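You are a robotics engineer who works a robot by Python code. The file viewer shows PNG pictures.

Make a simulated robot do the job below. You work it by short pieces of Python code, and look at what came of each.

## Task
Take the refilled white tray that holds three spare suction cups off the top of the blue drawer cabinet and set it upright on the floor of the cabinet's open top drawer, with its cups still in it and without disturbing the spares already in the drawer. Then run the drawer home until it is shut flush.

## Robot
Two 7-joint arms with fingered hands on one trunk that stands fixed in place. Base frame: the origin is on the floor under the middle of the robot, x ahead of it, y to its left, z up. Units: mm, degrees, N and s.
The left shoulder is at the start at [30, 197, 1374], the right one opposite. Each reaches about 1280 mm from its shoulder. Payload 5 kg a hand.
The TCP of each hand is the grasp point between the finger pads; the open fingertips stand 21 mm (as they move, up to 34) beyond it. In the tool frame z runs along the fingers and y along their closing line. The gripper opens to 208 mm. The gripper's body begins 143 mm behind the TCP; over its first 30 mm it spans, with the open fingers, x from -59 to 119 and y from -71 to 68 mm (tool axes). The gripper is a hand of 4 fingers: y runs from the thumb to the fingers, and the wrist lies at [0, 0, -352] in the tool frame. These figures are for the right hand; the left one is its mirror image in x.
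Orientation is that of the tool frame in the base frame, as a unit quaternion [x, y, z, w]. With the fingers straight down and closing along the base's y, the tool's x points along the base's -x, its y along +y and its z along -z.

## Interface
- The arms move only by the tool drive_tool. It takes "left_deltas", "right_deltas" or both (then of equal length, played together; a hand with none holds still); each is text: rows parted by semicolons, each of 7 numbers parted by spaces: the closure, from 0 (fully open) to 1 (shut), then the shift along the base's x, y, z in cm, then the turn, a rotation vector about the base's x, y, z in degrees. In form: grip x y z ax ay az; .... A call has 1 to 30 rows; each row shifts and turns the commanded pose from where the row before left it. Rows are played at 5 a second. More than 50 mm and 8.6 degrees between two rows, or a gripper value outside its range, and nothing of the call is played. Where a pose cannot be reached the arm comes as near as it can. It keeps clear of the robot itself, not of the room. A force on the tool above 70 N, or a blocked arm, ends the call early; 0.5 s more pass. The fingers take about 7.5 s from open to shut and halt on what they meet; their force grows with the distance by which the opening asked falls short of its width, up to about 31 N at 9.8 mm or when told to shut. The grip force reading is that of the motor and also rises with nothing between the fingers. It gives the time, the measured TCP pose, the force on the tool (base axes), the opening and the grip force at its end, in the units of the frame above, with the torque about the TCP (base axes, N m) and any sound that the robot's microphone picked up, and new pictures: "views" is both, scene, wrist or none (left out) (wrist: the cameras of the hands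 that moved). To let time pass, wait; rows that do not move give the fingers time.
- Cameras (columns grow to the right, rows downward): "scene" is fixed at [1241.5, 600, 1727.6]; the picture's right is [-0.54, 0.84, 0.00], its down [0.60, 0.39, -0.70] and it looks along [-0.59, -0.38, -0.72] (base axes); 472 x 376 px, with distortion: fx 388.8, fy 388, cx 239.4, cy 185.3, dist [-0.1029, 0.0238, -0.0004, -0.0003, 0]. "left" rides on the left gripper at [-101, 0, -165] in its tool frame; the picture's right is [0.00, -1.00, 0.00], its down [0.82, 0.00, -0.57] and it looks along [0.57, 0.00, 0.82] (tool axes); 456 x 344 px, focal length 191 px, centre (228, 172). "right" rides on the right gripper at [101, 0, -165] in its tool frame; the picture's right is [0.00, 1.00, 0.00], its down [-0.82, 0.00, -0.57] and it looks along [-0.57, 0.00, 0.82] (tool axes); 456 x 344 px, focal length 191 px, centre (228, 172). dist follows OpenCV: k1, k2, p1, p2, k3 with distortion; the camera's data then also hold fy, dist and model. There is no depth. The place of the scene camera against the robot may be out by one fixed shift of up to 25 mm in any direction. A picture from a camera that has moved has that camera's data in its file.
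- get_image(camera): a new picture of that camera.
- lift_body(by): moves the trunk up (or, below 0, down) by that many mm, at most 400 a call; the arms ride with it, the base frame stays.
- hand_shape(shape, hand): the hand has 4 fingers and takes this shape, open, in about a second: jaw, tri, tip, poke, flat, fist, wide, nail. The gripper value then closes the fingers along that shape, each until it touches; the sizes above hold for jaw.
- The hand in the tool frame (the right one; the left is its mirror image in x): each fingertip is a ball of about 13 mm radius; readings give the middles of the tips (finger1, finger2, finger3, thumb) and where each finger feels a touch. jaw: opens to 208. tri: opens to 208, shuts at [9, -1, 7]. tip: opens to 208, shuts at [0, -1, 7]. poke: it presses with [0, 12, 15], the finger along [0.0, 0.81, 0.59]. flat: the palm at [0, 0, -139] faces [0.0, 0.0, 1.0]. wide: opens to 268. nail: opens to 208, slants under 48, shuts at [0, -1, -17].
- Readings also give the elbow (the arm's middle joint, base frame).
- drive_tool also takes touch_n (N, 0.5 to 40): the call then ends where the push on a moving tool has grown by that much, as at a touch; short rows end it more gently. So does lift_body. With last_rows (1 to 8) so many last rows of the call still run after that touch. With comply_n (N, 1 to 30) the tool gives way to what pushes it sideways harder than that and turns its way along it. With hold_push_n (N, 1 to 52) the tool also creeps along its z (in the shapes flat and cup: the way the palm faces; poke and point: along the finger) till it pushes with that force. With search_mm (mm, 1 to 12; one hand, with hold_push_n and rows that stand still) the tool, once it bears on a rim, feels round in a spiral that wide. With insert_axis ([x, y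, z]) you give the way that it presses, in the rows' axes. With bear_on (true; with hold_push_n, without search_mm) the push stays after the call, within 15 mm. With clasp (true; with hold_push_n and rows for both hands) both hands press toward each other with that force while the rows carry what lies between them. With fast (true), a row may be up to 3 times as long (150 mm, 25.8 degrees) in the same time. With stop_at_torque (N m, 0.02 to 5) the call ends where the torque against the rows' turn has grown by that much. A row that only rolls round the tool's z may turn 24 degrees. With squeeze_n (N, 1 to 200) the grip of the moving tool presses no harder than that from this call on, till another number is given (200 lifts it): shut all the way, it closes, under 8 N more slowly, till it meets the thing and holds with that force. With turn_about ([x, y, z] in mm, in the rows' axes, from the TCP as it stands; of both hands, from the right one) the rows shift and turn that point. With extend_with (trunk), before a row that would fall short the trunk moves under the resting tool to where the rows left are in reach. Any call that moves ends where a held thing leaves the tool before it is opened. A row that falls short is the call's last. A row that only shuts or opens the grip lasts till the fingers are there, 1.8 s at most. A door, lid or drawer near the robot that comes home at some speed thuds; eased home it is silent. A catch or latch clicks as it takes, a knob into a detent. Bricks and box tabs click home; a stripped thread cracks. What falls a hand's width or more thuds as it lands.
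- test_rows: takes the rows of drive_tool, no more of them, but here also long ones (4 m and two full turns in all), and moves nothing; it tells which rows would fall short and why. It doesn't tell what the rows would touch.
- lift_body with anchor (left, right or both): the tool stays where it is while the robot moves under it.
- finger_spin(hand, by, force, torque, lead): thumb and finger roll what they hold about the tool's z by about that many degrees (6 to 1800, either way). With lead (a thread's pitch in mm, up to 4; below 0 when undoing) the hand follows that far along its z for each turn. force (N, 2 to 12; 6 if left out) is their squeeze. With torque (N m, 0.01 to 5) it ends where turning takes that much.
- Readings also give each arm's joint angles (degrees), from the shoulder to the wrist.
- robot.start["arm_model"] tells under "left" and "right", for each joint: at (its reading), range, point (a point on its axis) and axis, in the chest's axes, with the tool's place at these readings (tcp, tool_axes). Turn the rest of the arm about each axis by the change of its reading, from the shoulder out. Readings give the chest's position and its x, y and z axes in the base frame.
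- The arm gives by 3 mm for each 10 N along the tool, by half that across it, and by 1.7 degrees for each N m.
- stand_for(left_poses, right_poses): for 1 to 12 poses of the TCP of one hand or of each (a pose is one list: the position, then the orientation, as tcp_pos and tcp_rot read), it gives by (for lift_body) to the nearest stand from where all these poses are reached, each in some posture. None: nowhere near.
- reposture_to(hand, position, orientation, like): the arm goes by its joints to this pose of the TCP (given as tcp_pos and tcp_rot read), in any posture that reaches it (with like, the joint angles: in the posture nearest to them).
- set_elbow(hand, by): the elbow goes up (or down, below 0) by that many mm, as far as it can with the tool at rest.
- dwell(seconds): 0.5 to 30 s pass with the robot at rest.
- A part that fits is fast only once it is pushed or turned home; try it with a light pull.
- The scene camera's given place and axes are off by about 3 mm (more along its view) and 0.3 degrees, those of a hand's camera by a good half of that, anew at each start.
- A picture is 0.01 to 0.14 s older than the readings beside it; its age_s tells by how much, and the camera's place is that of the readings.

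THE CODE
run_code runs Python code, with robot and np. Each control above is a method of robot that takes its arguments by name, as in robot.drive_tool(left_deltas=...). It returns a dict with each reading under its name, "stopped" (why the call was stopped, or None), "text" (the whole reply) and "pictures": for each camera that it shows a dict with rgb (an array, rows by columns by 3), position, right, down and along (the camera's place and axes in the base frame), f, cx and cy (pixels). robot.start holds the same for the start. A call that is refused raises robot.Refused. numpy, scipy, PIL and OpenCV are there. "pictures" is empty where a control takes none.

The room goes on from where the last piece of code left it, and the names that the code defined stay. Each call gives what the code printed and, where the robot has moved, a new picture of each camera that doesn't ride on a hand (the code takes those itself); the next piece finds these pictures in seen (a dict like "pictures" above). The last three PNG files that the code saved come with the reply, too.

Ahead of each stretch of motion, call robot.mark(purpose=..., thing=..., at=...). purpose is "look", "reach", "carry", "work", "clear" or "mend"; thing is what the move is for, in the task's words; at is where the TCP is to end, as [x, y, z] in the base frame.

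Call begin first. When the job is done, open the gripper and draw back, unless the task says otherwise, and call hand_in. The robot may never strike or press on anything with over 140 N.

Request:
begin()

```text
The code runs in /workdir/runs/start0.
t: 0.0
left_tcp_pos: [610.1, 577.7, 1256.5]
left_tcp_rot: [0.0, 1.0, -0.001, 0.0]
left_ft_force: [-1.4, -1.0, 1.3]
left_ft_torque: [-0.02, -0.03, 0.0]
left_grip_width: 207.6
left_grip_force: 0.0
left_shape: jaw
left_fingertips: [[-36.7, 116.9, 7.6], [-0.1, 117.2, 8.4], [36.5, 116.2, 7.7], [0.2, -120.3, 6.6]]
left_joint angles: [12.3, 20.2, -17.7, 86.7, -12.7, 64.7, 66.1]
left_elbow: [226.8, 396.5, 1762.2]
right_tcp_pos: [748.0, -86.2, 1156.6]
right_tcp_rot: [0.0, 1.0, -0.001, 0.0]
right_ft_force: [-0.4, -0.4, 0.2]
right_ft_torque: [0.0, 0.01, 0.0]
right_grip_width: 207.6
right_grip_force: 0.1
right_shape: jaw
right_fingertips: [[37.4, 116.1, 8.9], [0.6, 116.5, 9.2], [-36.5, 116.9, 9.1], [0.3, -119.1, 6.0]]
right_joint angles: [-5.7, 42.2, 9.4, 85.7, -30.0, 60.7, -60.3]
right_elbow: [382.0, -270.8, 1694.7]
trunk travel left (down, up): [-226.0, 264.0]
chest position: [6.8, 1.3, 1371.0]
chest axes: [[1.0, 0.0, -0.0041], [0.0, 1.0, -0.0015], [0.0041, 0.0015, 1.0]]
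at 0 s; pictures: scene
```

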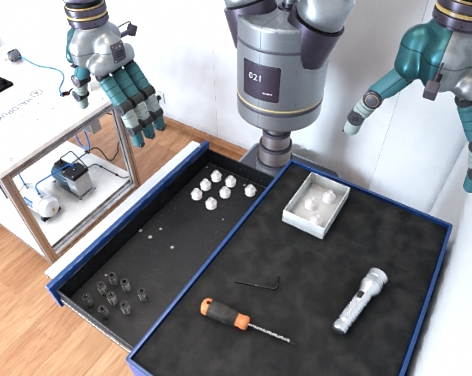

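```python
from PIL import Image
import cv2, json
print(robot.start.keys())
P={}
for c in ['scene','left','right']:
    r=robot.get_image(camera=c)
    p=r['pictures'][c]; P[c]=p
    print(c,{k:v for k,v in p.items() if k!='rgb'})
    im=Image.fromarray(p['rgb']); im.resize((im.width*3,im.height*3),Image.LANCZOS).save(f'{c}0.png')
print(robot.start['arm_model'])
```

```text
dict_keys(['stopped', 'text', 't', 'left_tcp_pos', 'left_tcp_rot', 'left_ft_force', 'left_ft_torque', 'left_grip_width', 'left_grip_force', 'left_shape', 'left_fingertips', 'left_joint angles', 'left_elbow', 'right_tcp_pos', 'right_tcp_rot', 'right_ft_force', 'right_ft_torque', 'right_grip_width', 'right_grip_force', 'right_shape', 'right_fingertips', 'right_joint angles', 'right_elbow', 'trunk travel left (down, up)', 'chest position', 'chest axes', 'pictures', 'arm_model'])
scene {'position': array([1241.5,  600. , 1727.6]), 'right': array([-0.539 ,  0.8423,  0.    ]), 'down': array([ 0.6046,  0.3869, -0.6962]), 'along': array([-0.5864, -0.3752, -0.7178]), 'f': 388.8, 'cx': 239.4, 'cy': 185.3, 'fy': 388.0, 'dist': array([-0.1029,  0.0238, -0.0004, -0.0003,  0.    ]), 'model': 'radial', 'age_s': 0.028}
left {'position': array([ 711.7,  579.3, 1421.2]), 'right': array([ 4.8e-03, -1.0e+00,  7.0e-04]), 'down': array([-0.8203, -0.0035,  0.572 ]), 'along': array([-0.572 , -0.0033, -0.8203]), 'f': 191.0, 'cx': 228.0, 'cy': 172.0, 'age_s': 0.053}
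right {'position': array([ 648.7,  -84. , 1320.6]), 'right': array([ 0.0044,  1.    , -0.0019]), 'down': array([ 0.8211, -0.0025,  0.5708]), 'along': array([ 0.5708, -0.004 , -0.8211]), 'f': 191.0, 'cx': 228.0, 'cy': 172.0, 'age_s': 0.048}
{'left': {'at': [12.28, 20.18, -17.65, 86.66, -12.71, 64.68, 66.09], 'range': [[-129.0, 129.0], [-84.0, 118.0], [-147.0, 147.0], [2.0, 147.0], [-164.0, 164.0], [-115.0, 115.0], [-172.0, 172.0]], 'point': [[25.1, 134.0, -165.2], [24.4, 194.8, 2.1], [72.3, 250.7, 125.3], [218.9, 396.0, 392.5], [348.5, 463.7, 371.1], [597.6, 574.0, 244.7], [598.1, 574.1, 174.7]], 'axis': [[-0.0038, 0.3415, 0.9399], [-0.2113, 0.9184, -0.3345], [-0.3336, -0.3895, -0.8585], [-0.4799, 0.854, -0.201], [-0.8295, -0.3671, 0.421], [-0.4053, 0.9142, -0.0014], [-0.0074, -0.0017, 1.0]], 'slides': [False, False, False, False, False, False, False], 'tcp': [600.2, 574.6, -107.4], 'tool_axes': [[-1.0, 0.0, -0.0074], [0.0, 1.0, 0.0017], [0.0074, 0.0017, -1.0]]}, 'right': {'at': [-5.73, 42.18, 9.41, 85.67, -30.01, 60.73, -60.28], 'range': [[-129.0, 129.0], [-84.0, 118.0], [-147.0, 147.0], [2.0, 147.0], [-164.0, 164.0], [-115.0, 115.0], [-172.0, 172.0]], 'point': [[25.1, -137.7, -165.6], [24.4, -198.9, 1.5], [119.9, -226.5, 105.1], [373.3, -271.5, 323.6], [507.2, -220.0, 288.2], [735.9, -89.8, 143.6], [736.5, -89.7, 73.6]], 'axis': [[0.0038, 0.3443, -0.9389], [-0.1013, 0.9342, 0.3422], [0.6651, -0.1922, 0.7216], [-0.2209, 0.8724, 0.436], [0.7615, 0.4336, -0.4818], [-0.496, 0.8683, -0.0026], [0.0084, 0.0018, -1.0]], 'slides': [False, False, False, False, False, False, False], 'tcp': [738.8, -89.1, -208.6], 'tool_axes': [[-1.0, -0.0004, -0.0084], [-0.0004, 1.0, 0.0018], [0.0084, 0.0018, -1.0]]}}
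at 0 s; pictures: scene0.png, left0.png, right0.png
```

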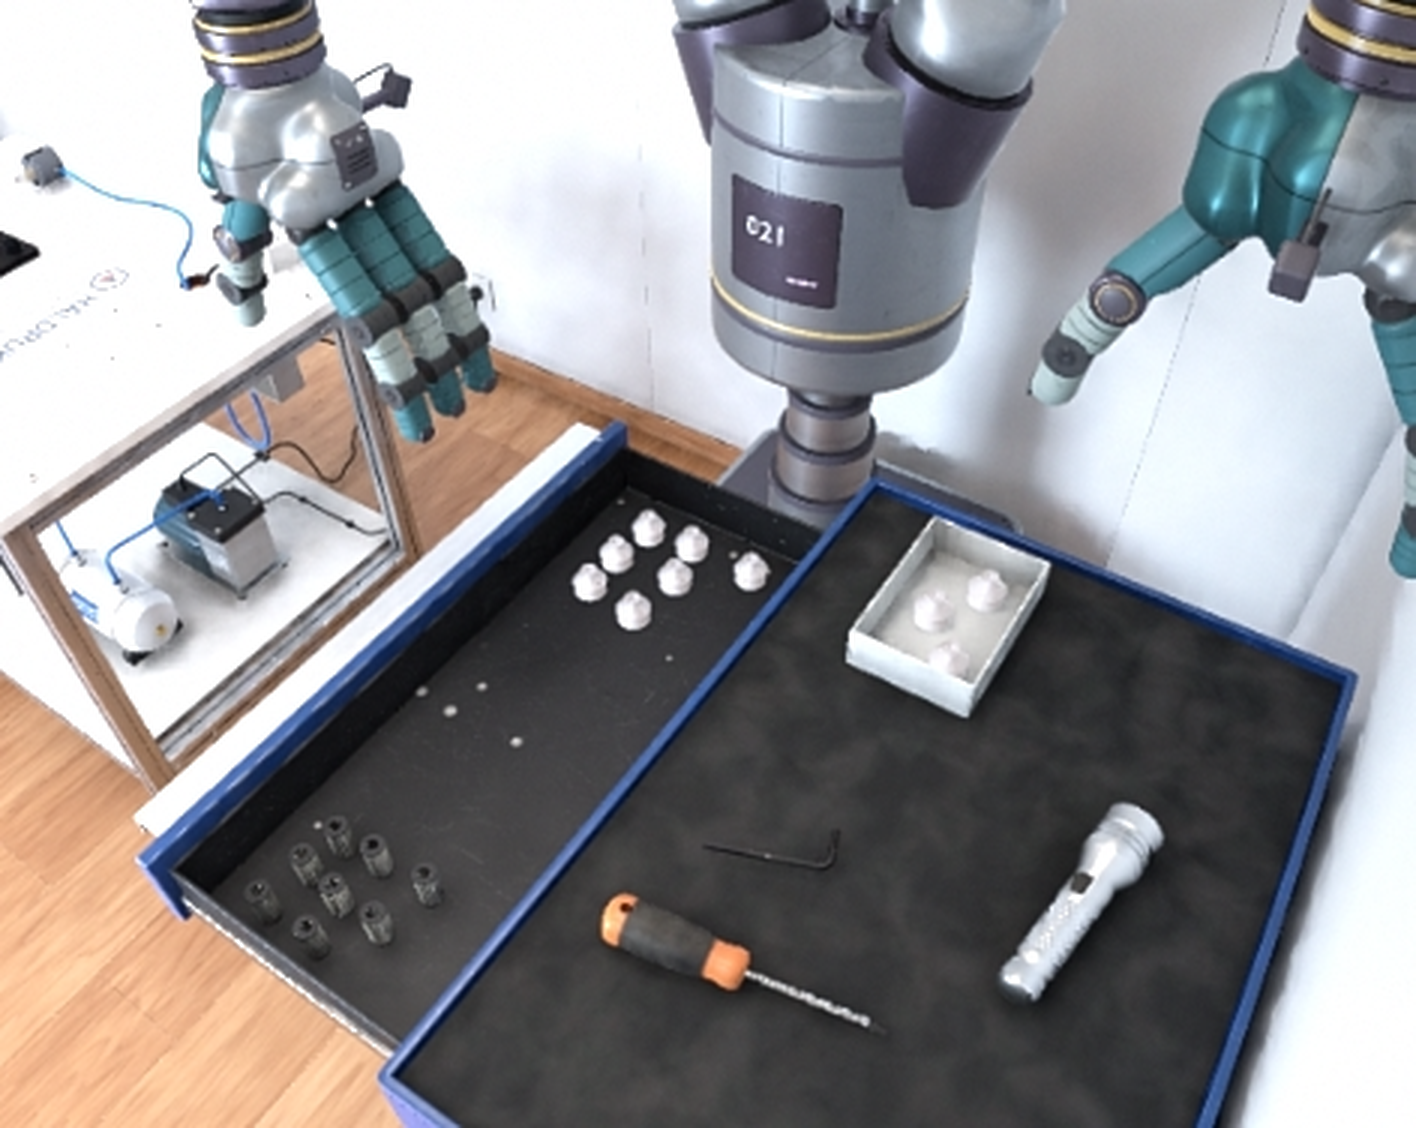

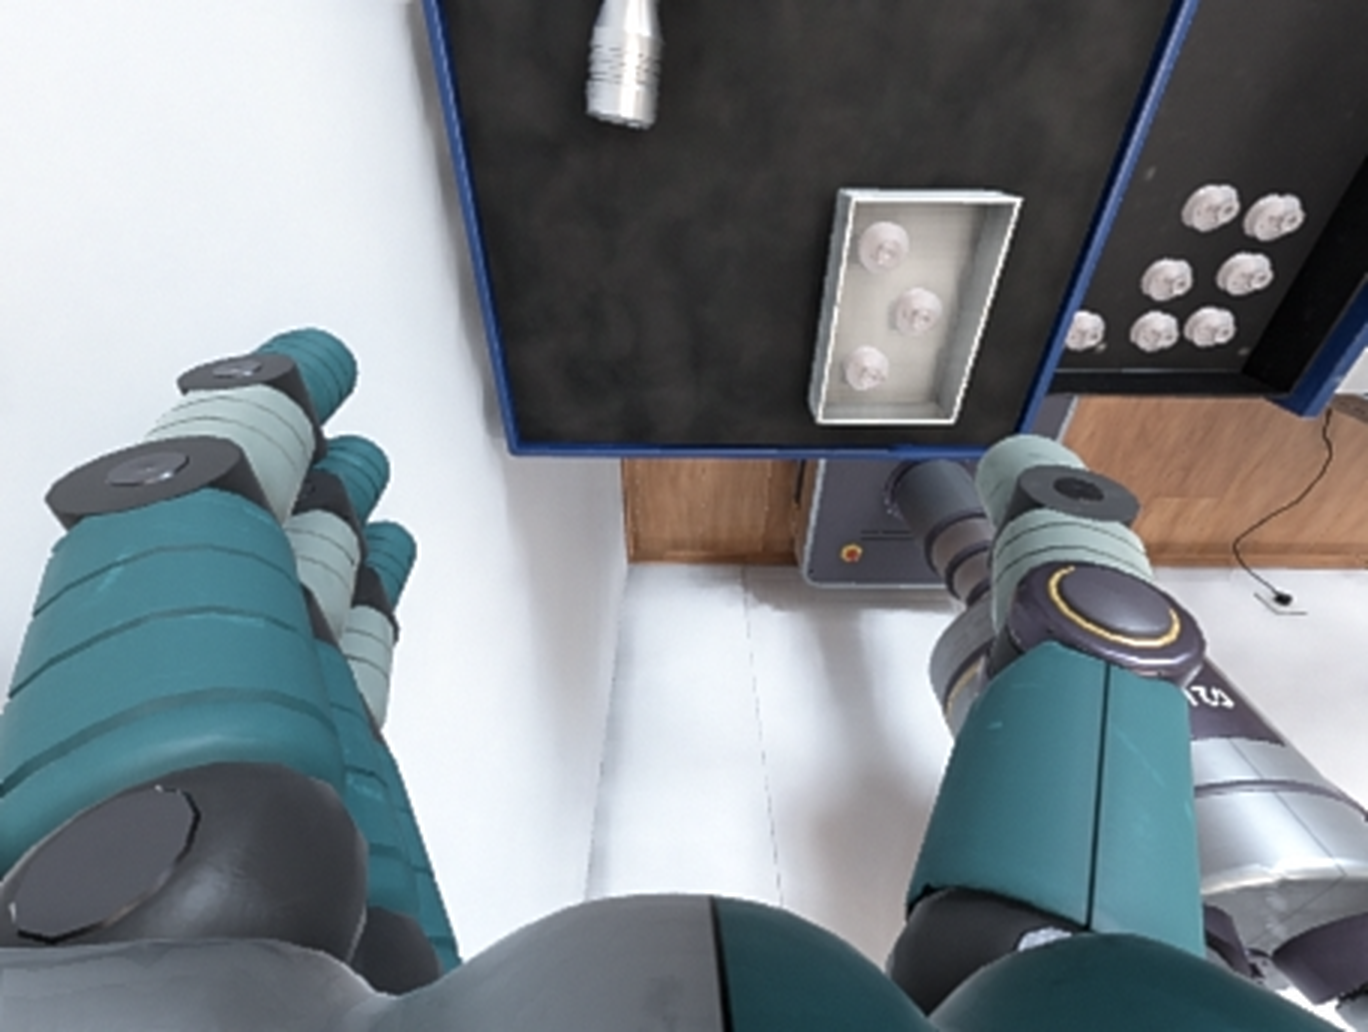

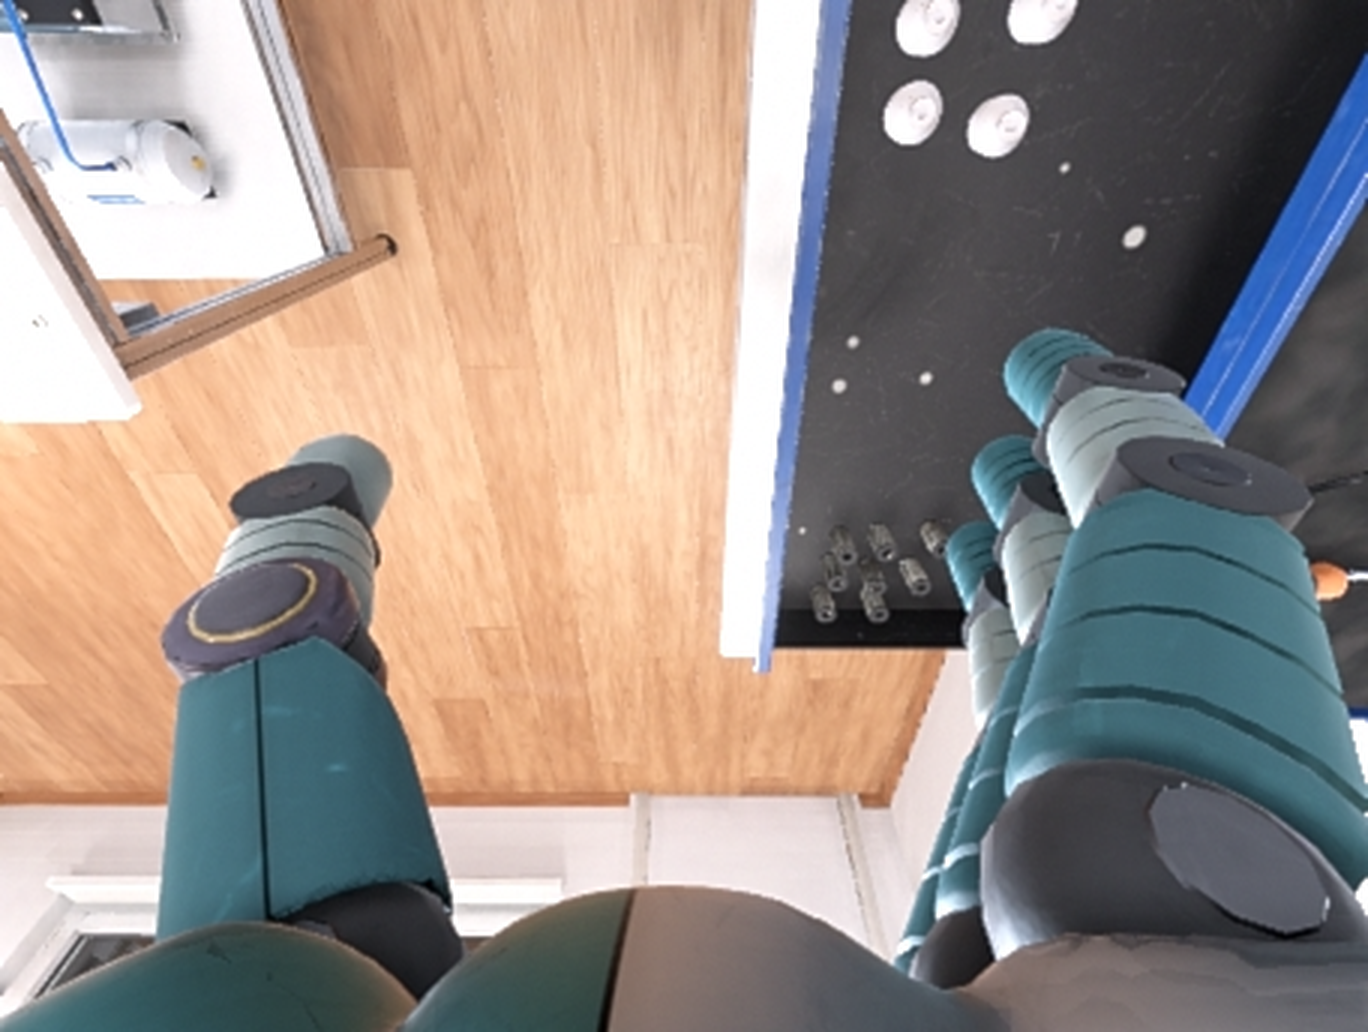

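```python
def avg(c,n=6):
    ims=[]
    for i in range(n):
        p=robot.get_image(camera=c)['pictures'][c]; ims.append(p['rgb'].astype(float))
    p=dict(p); p['rgb']=np.mean(ims,0).round().astype(np.uint8); return p
def ray(p,u,v):
    if 'dist' in p:
        K=np.array([[p['f'],0,p['cx']],[0,p['fy'],p['cy']],[0,0,1]])
        x,y=cv2.undistortPoints(np.array([[[u,v]]],float),K,np.array(p['dist']))[0,0]
    else: x,y=(u-p['cx'])/p['f'],(v-p['cy'])/p['f']
    d=np.array(p['along'])+x*np.array(p['right'])+y*np.array(p['down'])
    return np.array(p['position'],float),d/np.linalg.norm(d)
def proj(p,X):
    d=np.array(X,float)-p['position']
    x,y,z=d@p['right'],d@p['down'],d@p['along']; x/=z;y/=z
    if 'dist' in p:
        k1,k2,p1,p2,k3=p['dist']; r2=x*x+y*y; s=1+k1*r2+k2*r2*r2
        x,y=x*s+2*p1*x*y+p2*(r2+2*x*x), y*s+p1*(r2+2*y*y)+2*p2*x*y
    return np.array([p['cx']+p['f']*x,p['cy']+p.get('fy',p['f'])*y])
def onz(p,u,v,z):
    o,d=ray(p,u,v); return o+d*(z-o[2])/d[2]
def tri(*obs):
    A=np.zeros((3,3));b=np.zeros(3);R=[]
    for p,u,v in obs:
        o,d=ray(p,u,v);M=np.eye(3)-np.outer(d,d);A+=M;b+=M@o;R.append((o,M))
    X=np.linalg.solve(A,b); return X.round(1),[round(float(np.linalg.norm(M@(X-o))),1) for o,M in R]
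from PIL import ImageDraw
def crop(p,box,s,name,gamma=1.0,pts=None):
    a=(255*(p['rgb']/255.)**gamma).astype(np.uint8)
    im=Image.fromarray(a).crop(box); im=im.resize((im.width*s,im.height*s),Image.BICUBIC)
    d=ImageDraw.Draw(im)
    for u in range((box[0]//10+1)*10,box[2],10):
        x=(u-box[0]+.5)*s; d.line([x,0,x,8],fill='red'); d.text((x-8,9),str(u),fill='red')
    for v in range((box[1]//10+1)*10,box[3],10):
        y=(v-box[1]+.5)*s; d.line([0,y,8,y],fill='red'); d.text((10,y-5),str(v),fill='red')
    if pts is not None:
        for X in pts:
            u,v=proj(p,X); x=(u-box[0]+.5)*s;y=(v-box[1]+.5)*s; d.ellipse([x-2,y-2,x+2,y+2],fill='lime')
    im.save(name)
for c in P: P[c]=avg(c)
crop(P['scene'],(270,150,370,250),10,'a.png')
crop(P['left'],(255,50,365,160),10,'b.png')
crop(P['left'],(340,40,456,150),10,'c.png',0.7)
```

```text
at 0 s; pictures: a.png, b.png, c.png
```

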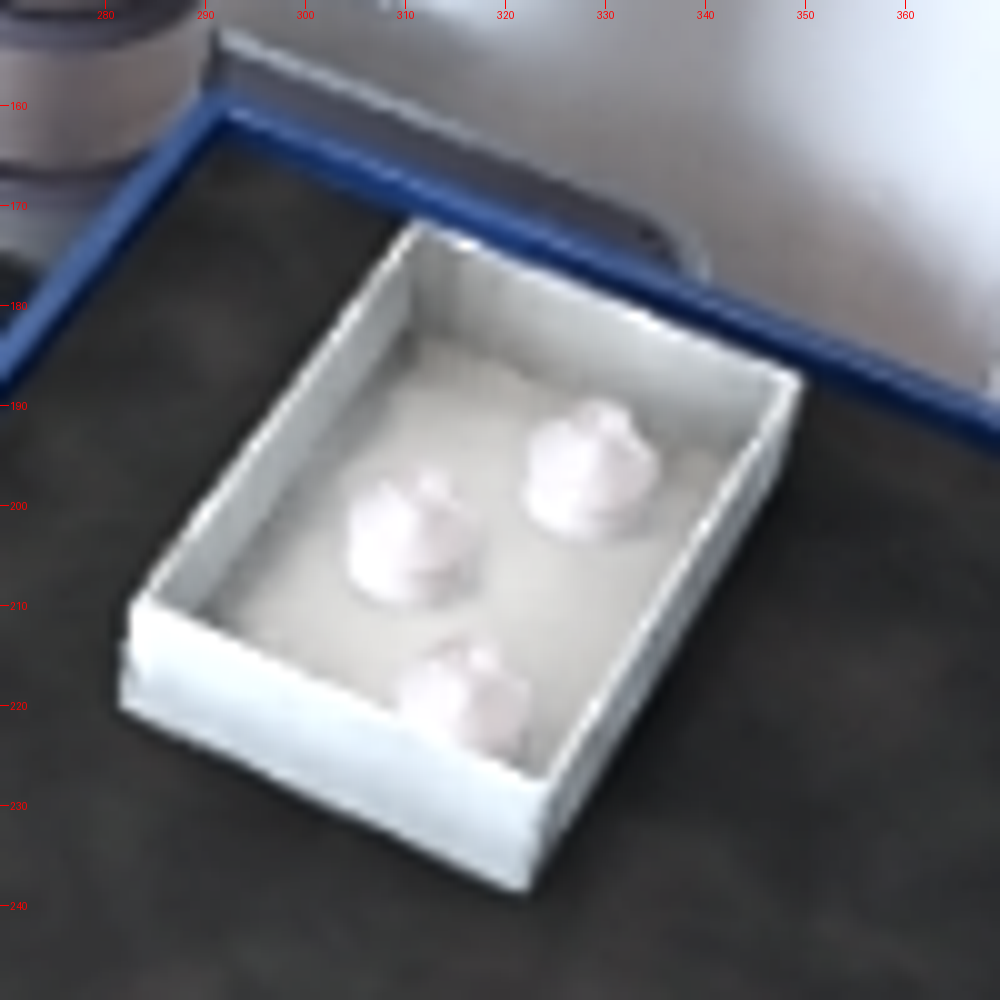

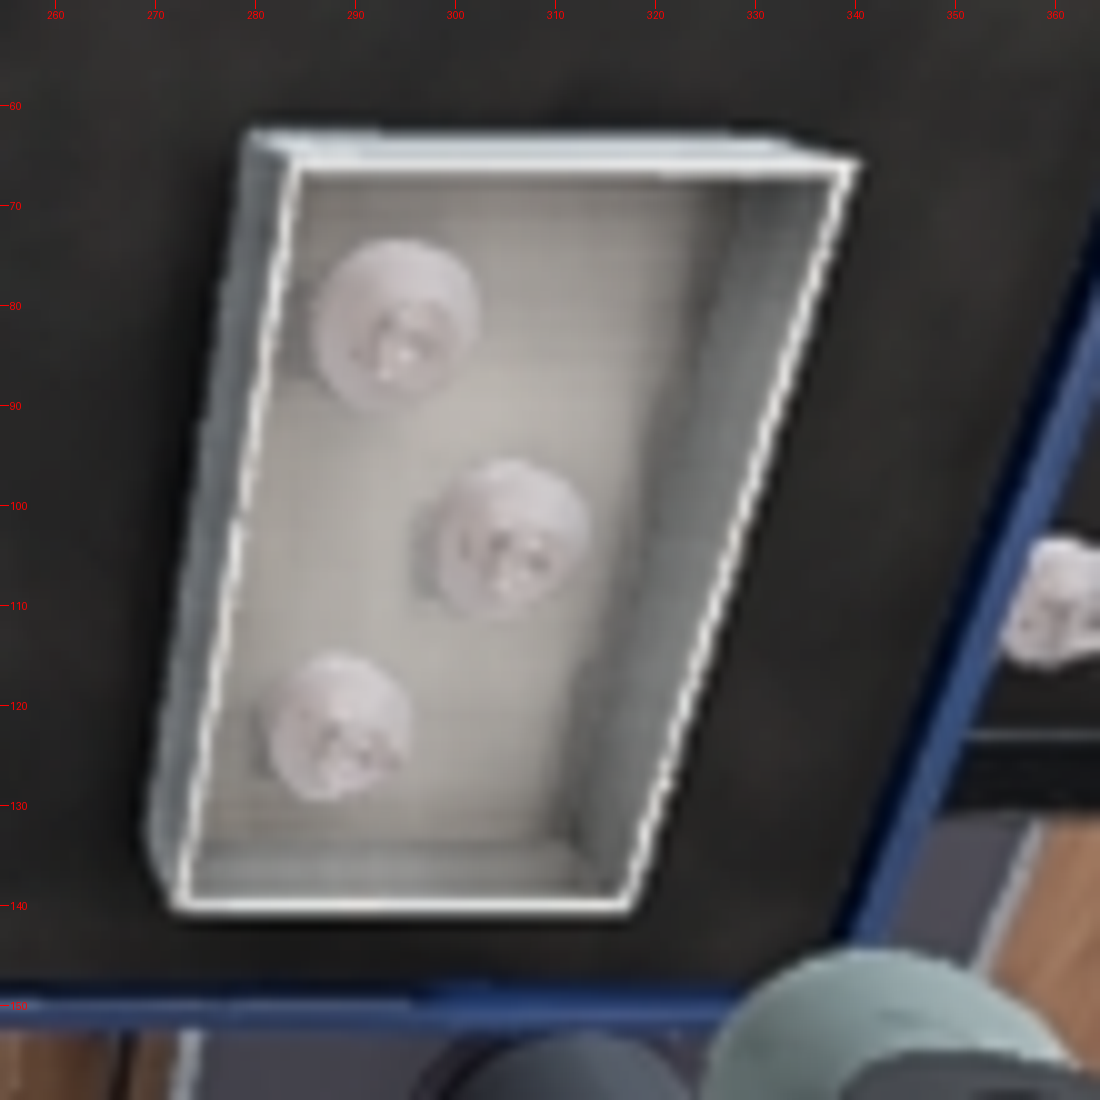

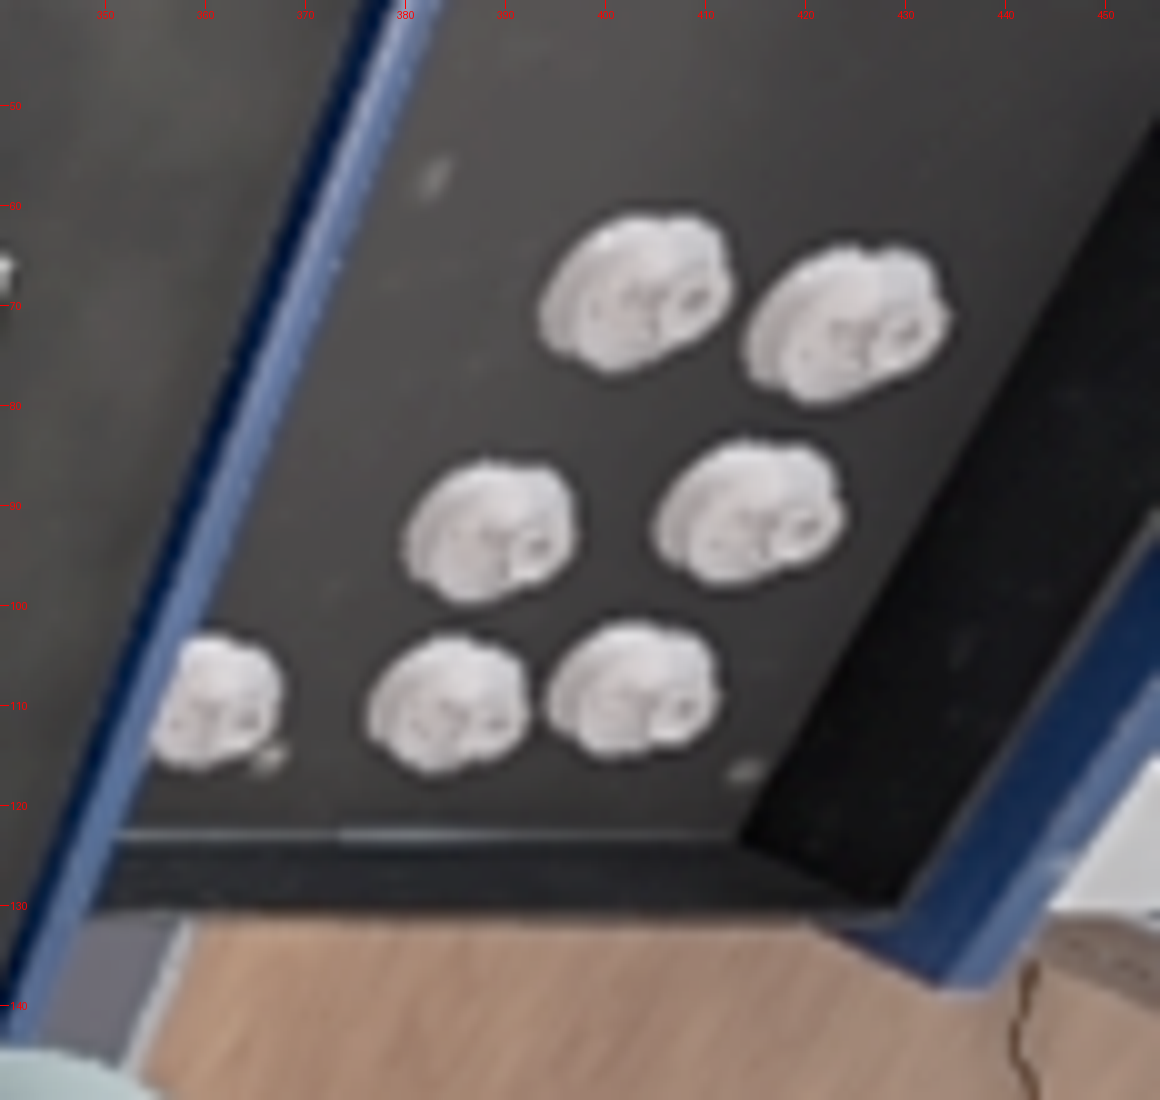

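```python
crop(P['scene'],(120,130,280,270),8,'a.png',0.7)
crop(P['right'],(230,0,456,230),6,'b.png',0.8)
crop(P['scene'],(30,240,180,376),8,'c.png',0.7)
```

```text
at 0 s; pictures: a.png, b.png, c.png
```

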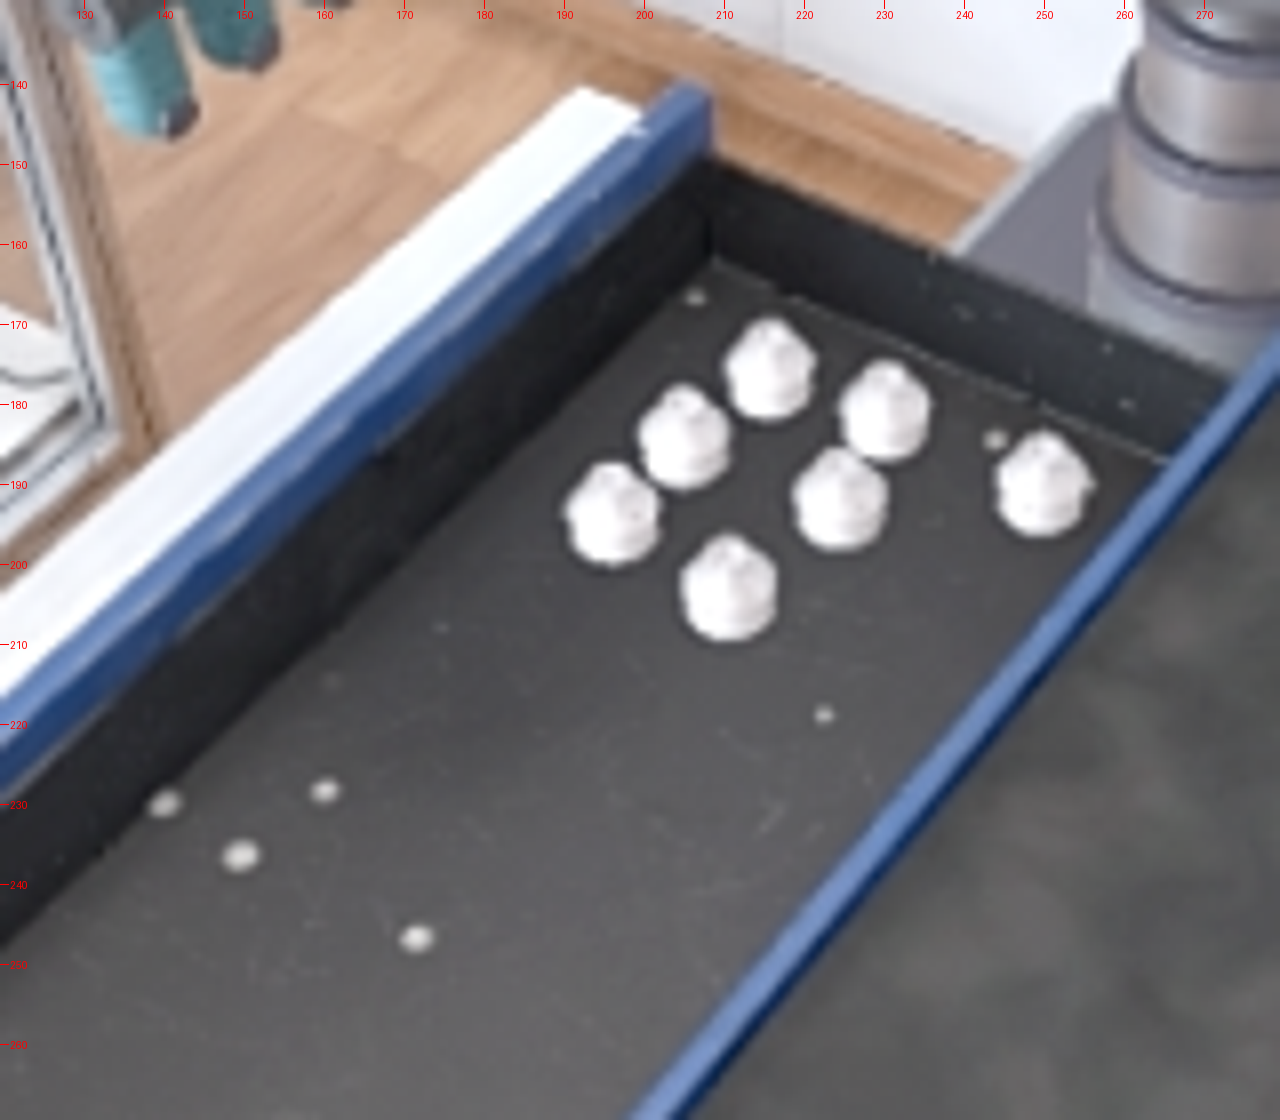

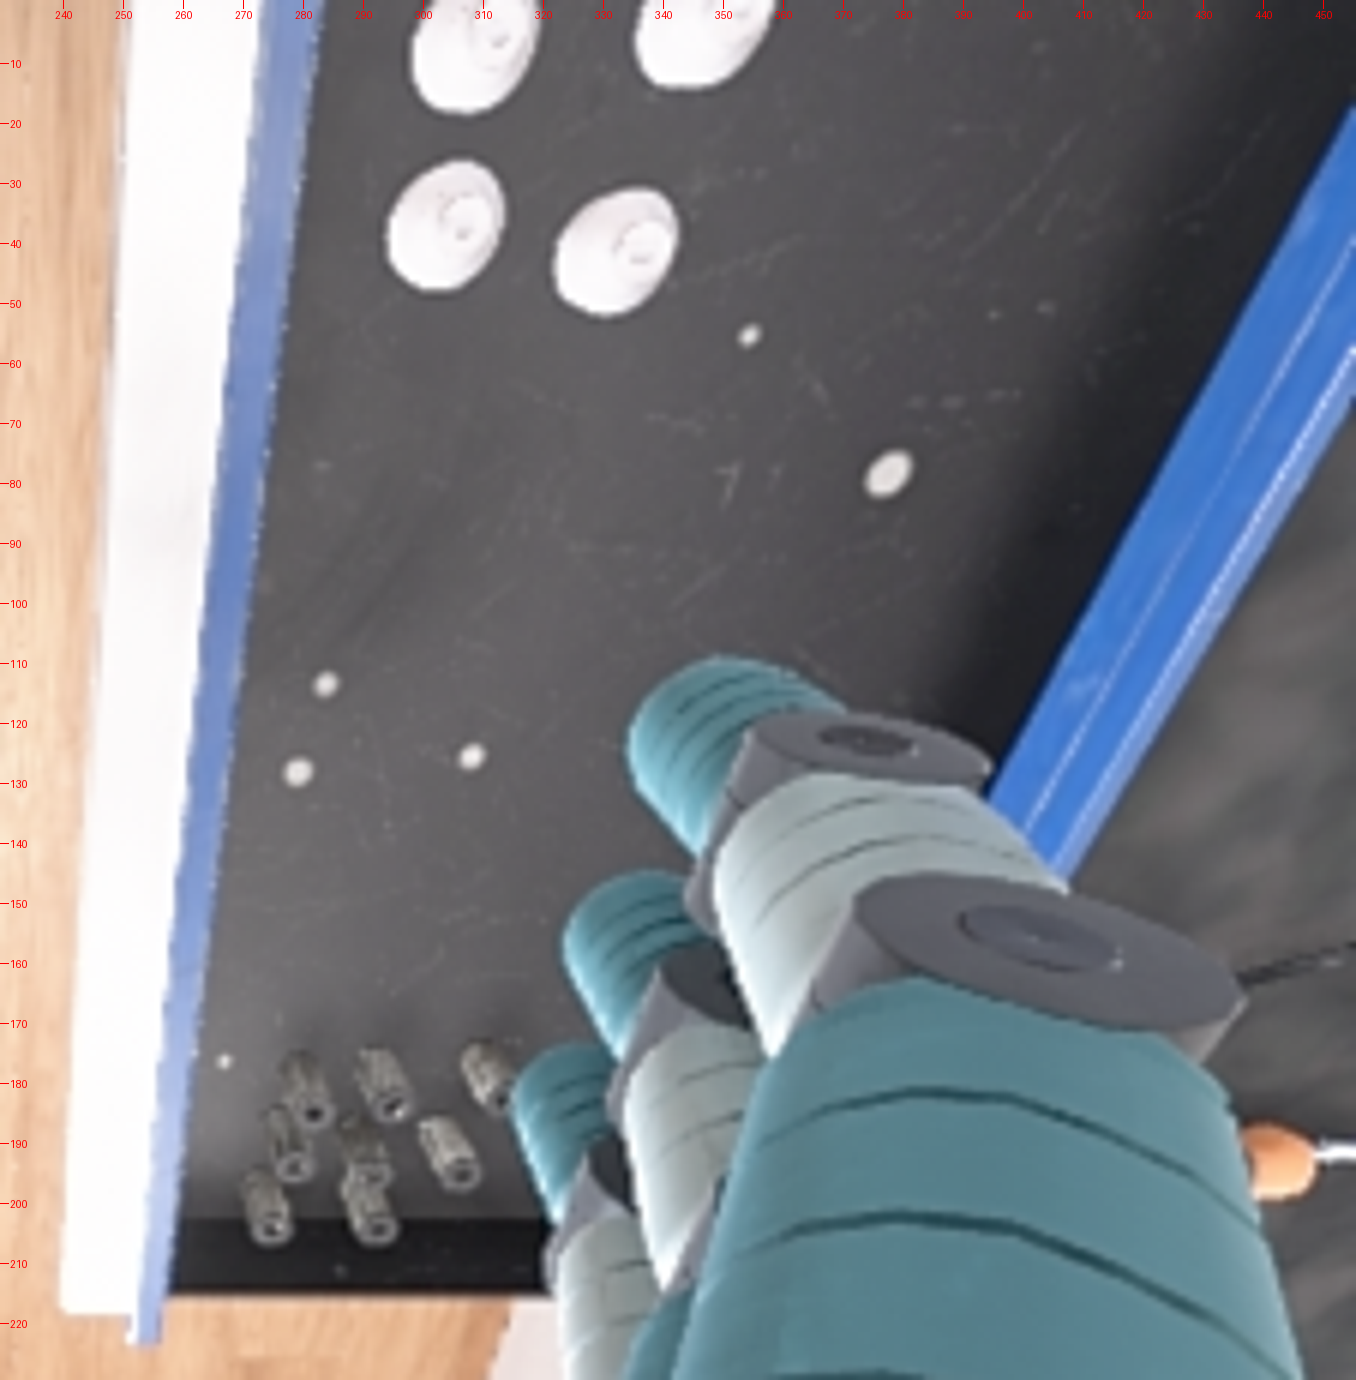

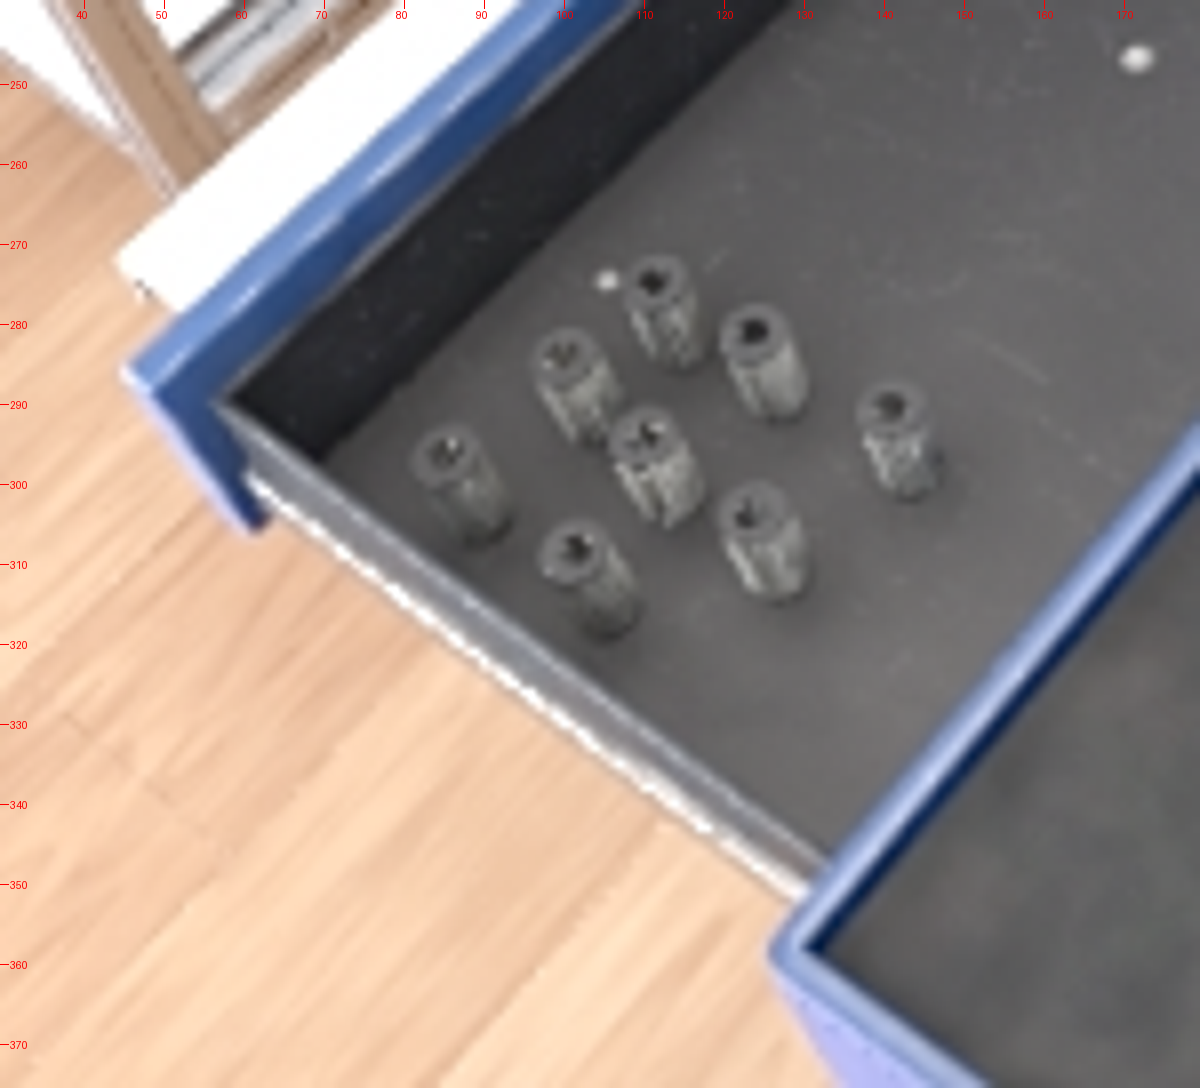

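```python
from scipy.optimize import least_squares
from scipy.spatial.transform import Rotation as Rot
OBS={
'd1':dict(scene=(222.5,218.8),right=(354.4,55.3),left=(382.8,57.2)),
'd2':dict(scene=(160.1,228.3),right=(283.8,113.4)),
'd3':dict(scene=(149.6,236.4),right=(279.2,128.1)),
'd4':dict(scene=(171.6,246.7),right=(308,125.5)),
'd5':dict(scene=(105.4,274.5),right=(266.8,176.2)),
'd6':dict(scene=(206.4,166.6),left=(413.9,116.5)),
'd7':dict(scene=(243.9,184.4),left=(366.2,115.3)),
'c1':dict(scene=(195.8,189),left=(430.2,72.6),right=(306.5,37.5)),
'c2':dict(scene=(210.7,198),left=(409,69.2),right=(336.3,41)),
't_nr':dict(scene=(311.3,171.5),left=(317.5,140.5)),
't_nl':dict(scene=(349.6,187.2),left=(272,140.5)),
't_fl':dict(scene=(324,228.5),left=(283.2,65.4)),
't_fr':dict(scene=(282.8,209.5),left=(340.3,65.7)),
'b_fl':dict(scene=(322,238.8),left=(279,62.3)),
'b_fr':dict(scene=(281.5,220.3),left=(333,63)),
'f1':dict(scene=(111.2,274.6),right=(281.7,184.8)),
'f2':dict(scene=(123.7,280.8),right=(295,183.8)),
'f3':dict(scene=(85.3,295.8),right=(274.5,204)),
'f4':dict(scene=(101.5,308.2),right=(292.3,204)),
'f5':dict(scene=(123,304),right=(306.3,195)),
'fr_no':dict(scene=(205.5,139.5),left=(438.5,138.3)),
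'fr_ni':dict(scene=(208.4,141),left=(433.5,138.3)),
'fr_fo':dict(scene=(44.5,286),right=(251.5,223.3)),
'fr_fi':dict(scene=(48.5,288.5),right=(256,223.3)),
'h_f':dict(scene=(44,272),right=(239.5,218.3)),
'cab_nb':dict(scene=(452,225),left=(169.5,151.5)),
}
def adj(p,dp,dr):
    q=dict(p); R=Rot.from_rotvec(np.radians(dr)).as_matrix()
    q['position']=p['position']+dp
    for k in('right','down','along'): q[k]=R@p[k]
    return q
def BA(P,OBS,extra=None):
    cams=list(P); names=list(OBS)
    X0=[tri(*[(P[c],*uv) for c,uv in OBS[n].items()])[0] for n in names]
    def un(x):
        Q={c:adj(P[c],x[6*i:6*i+3],x[6*i+3:6*i+6]) for i,c in enumerate(cams)}
        return Q,dict(zip(names,x[6*len(cams):].reshape(-1,3)))
    def f(x):
        Q,X=un(x); r=[]
        for n in names:
            for c,uv in OBS[n].items(): r+=list((proj(Q[c],X[n])-np.array(uv)-(0 if c.startswith('scene') else 0.5))/0.5)
        for i,c in enumerate(cams):
            r+=list(x[6*i:6*i+3]/(14 if c=='scene' else 1.7))+list(x[6*i+3:6*i+6]/(.3 if c=='scene' else .2))
        for g in (['d%d'%i for i in range(1,8)],['t_nr','t_nl','t_fl','t_fr'],['fr_no','fr_ni','fr_fo','fr_fi']):
            z=np.array([X[n][2] for n in g]); r+=list((z-z.mean())/0.7)
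        if extra: r+=extra(Q,X)
        return np.array(r)
    s=least_squares(f,np.r_[np.zeros(6*len(cams)),np.ravel(X0)],loss='soft_l1')
    print('cost',s.cost,'n',len(s.fun)); print(s.x[:6*len(cams)].reshape(-1,6).round(2))
    return un(s.x)
Q,X=BA(P,OBS)
for n in X: print(n,X[n].round(1))
```

```text
cost 9.326134276635784 n 143
[[ 1.240e+00  3.750e+00 -1.291e+01 -4.000e-02 -3.000e-02  1.200e-01]
 [ 8.200e-01  0.000e+00 -4.500e-01  9.000e-02 -1.400e-01  1.100e-01]
 [-8.500e-01 -6.000e-02  6.200e-01  1.000e-02  4.000e-02 -3.000e-02]]
d1 [677.2 181.8 850.8]
d2 [800.2  53.7 850.5]
d3 [838.2  47.9 850.6]
d4 [831.5 121.  850.5]
d5 [993.   33.3 850.5]
d6 [523.9  14.1 850.5]
d7 [526.6 159.9 850.5]
c1 [646.   64.8 879.3]
c2 [652.2 122.9 879.9]
t_nr [512.7 361.2 999.1]
t_nl [511.9 470.5 999.1]
t_fl [671.1 470.6 999.1]
t_fr [671.4 360.6 999.1]
b_fl [673.3 471.7 962.8]
b_fr [673.1 359.9 962. ]
f1 [996.2  70.5 888.1]
f2 [991.9 108.4 888.4]
f3 [1072.8   60.2  888. ]
f4 [1073.5  115.9  887.7]
f5 [1037.1  150.6  887.5]
fr_no [488.  -12.3 927.5]
fr_ni [4.880e+02 8.000e-01 9.273e+02]
fr_fo [1117.8  -13.1  927.3]
fr_fi [1.1169e+03 5.0000e-01 9.2740e+02]
h_f [1094.2  -48.8  924.7]
cab_nb [461.8 734.9 966.4]
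at 0 s; pictures: none, as the robot has not moved
```

```python
S=Q['scene'];L=Q['left'];Rr=Q['right']
for z in (962,966,970):
    print(z,'front near',onz(S,290.5,158.5,z).round(1),'front far',onz(S,125.5,358.5,z).round(1),'L',onz(L,384.5,40.5,z).round(1),onz(L,343,144.5,z).round(1),'R',onz(Rr,455.5,39,z).round(1),onz(Rr,401,138,z).round(1))
for z in (925,930,935): print('lower edge',z,onz(Rr,455.5,16.5,z).round(1),onz(Rr,395,131,z).round(1))
for uv in [(215.8,171),(230.5,176.3),(250,185),(204.8,179),(224.3,187)]: print('cup',onz(S,*uv,879.5).round(1))
for uv in [(140.8,290.5),(99.8,283.8),(110.2,293.7)]: print('fit',onz(S,*uv,888).round(1))
for n,uv in dict(torch1=(378,273),torch2=(339,328),sd1=(204,305),sd2=(294,343),hex1=(235,282),hex2=(278,287)).items(): print(n,onz(S,*uv,972).round(1))
print('handle near',onz(S,192.3,140.3,925))
print('side wall top',tri((S,208.6,148.6),(L,430,130.5)))
crop(P['left'],(400,90,456,150),16,'a.png',1.5)
crop(P['scene'],(35,255,85,315),16,'b.png',3)
crop(P['right'],(225,170,285,230),16,'c.png',3)
```

```text
962 front near [458.  274.5 962. ] front far [1138.1  275.7  962. ] L [713.  270.2 962. ] [485.4 272.7 962. ] R [649.1 265.8 962. ] [814.3 266.4 962. ]
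966 front near [462.1 276.2 966. ] front far [1138.7  277.4  966. ] L [713.  272.9 966. ] [487.4 275.4 966. ] R [649.  261.9 966. ] [812.5 262.5 966. ]
970 front near [466.3 278.  970. ] front far [1139.2  279.1  970. ] L [713.  275.6 970. ] [489.4 278.1 970. ] R [649. 258. 970.] [810.6 258.6 970. ]
lower edge 925 [619.3 281.9 925. ] [814.7 280.9 925. ]
lower edge 930 [619.7 277.2 930. ] [812.6 276.3 930. ]
lower edge 935 [620.1 272.6 935. ] [810.5 271.7 935. ]
cup [549.3  70.  879.5]
cup [544.2 121.4 879.5]
cup [543.6 191.2 879.5]
cup [596.2  62.1 879.5]
cup [592.1 131.1 879.5]
fit [988.2 161.2 888. ]
fit [1030.3   65.5  888. ]
fit [1035.3  106.   888. ]
torch1 [699.5 618.9 972. ]
torch2 [863.8 595.3 972. ]
sd1 [967.  338.9 972. ]
sd2 [938.5 533.1 972. ]
hex1 [887.  363.1 972. ]
hex2 [847.7 447.1 972. ]
handle near [511.31458929 -46.35432341 925.        ]
side wall top (array([507.8,  14.8, 916. ]), [0.3, 0.3])
at 0 s; pictures: a.png, b.png, c.png
```

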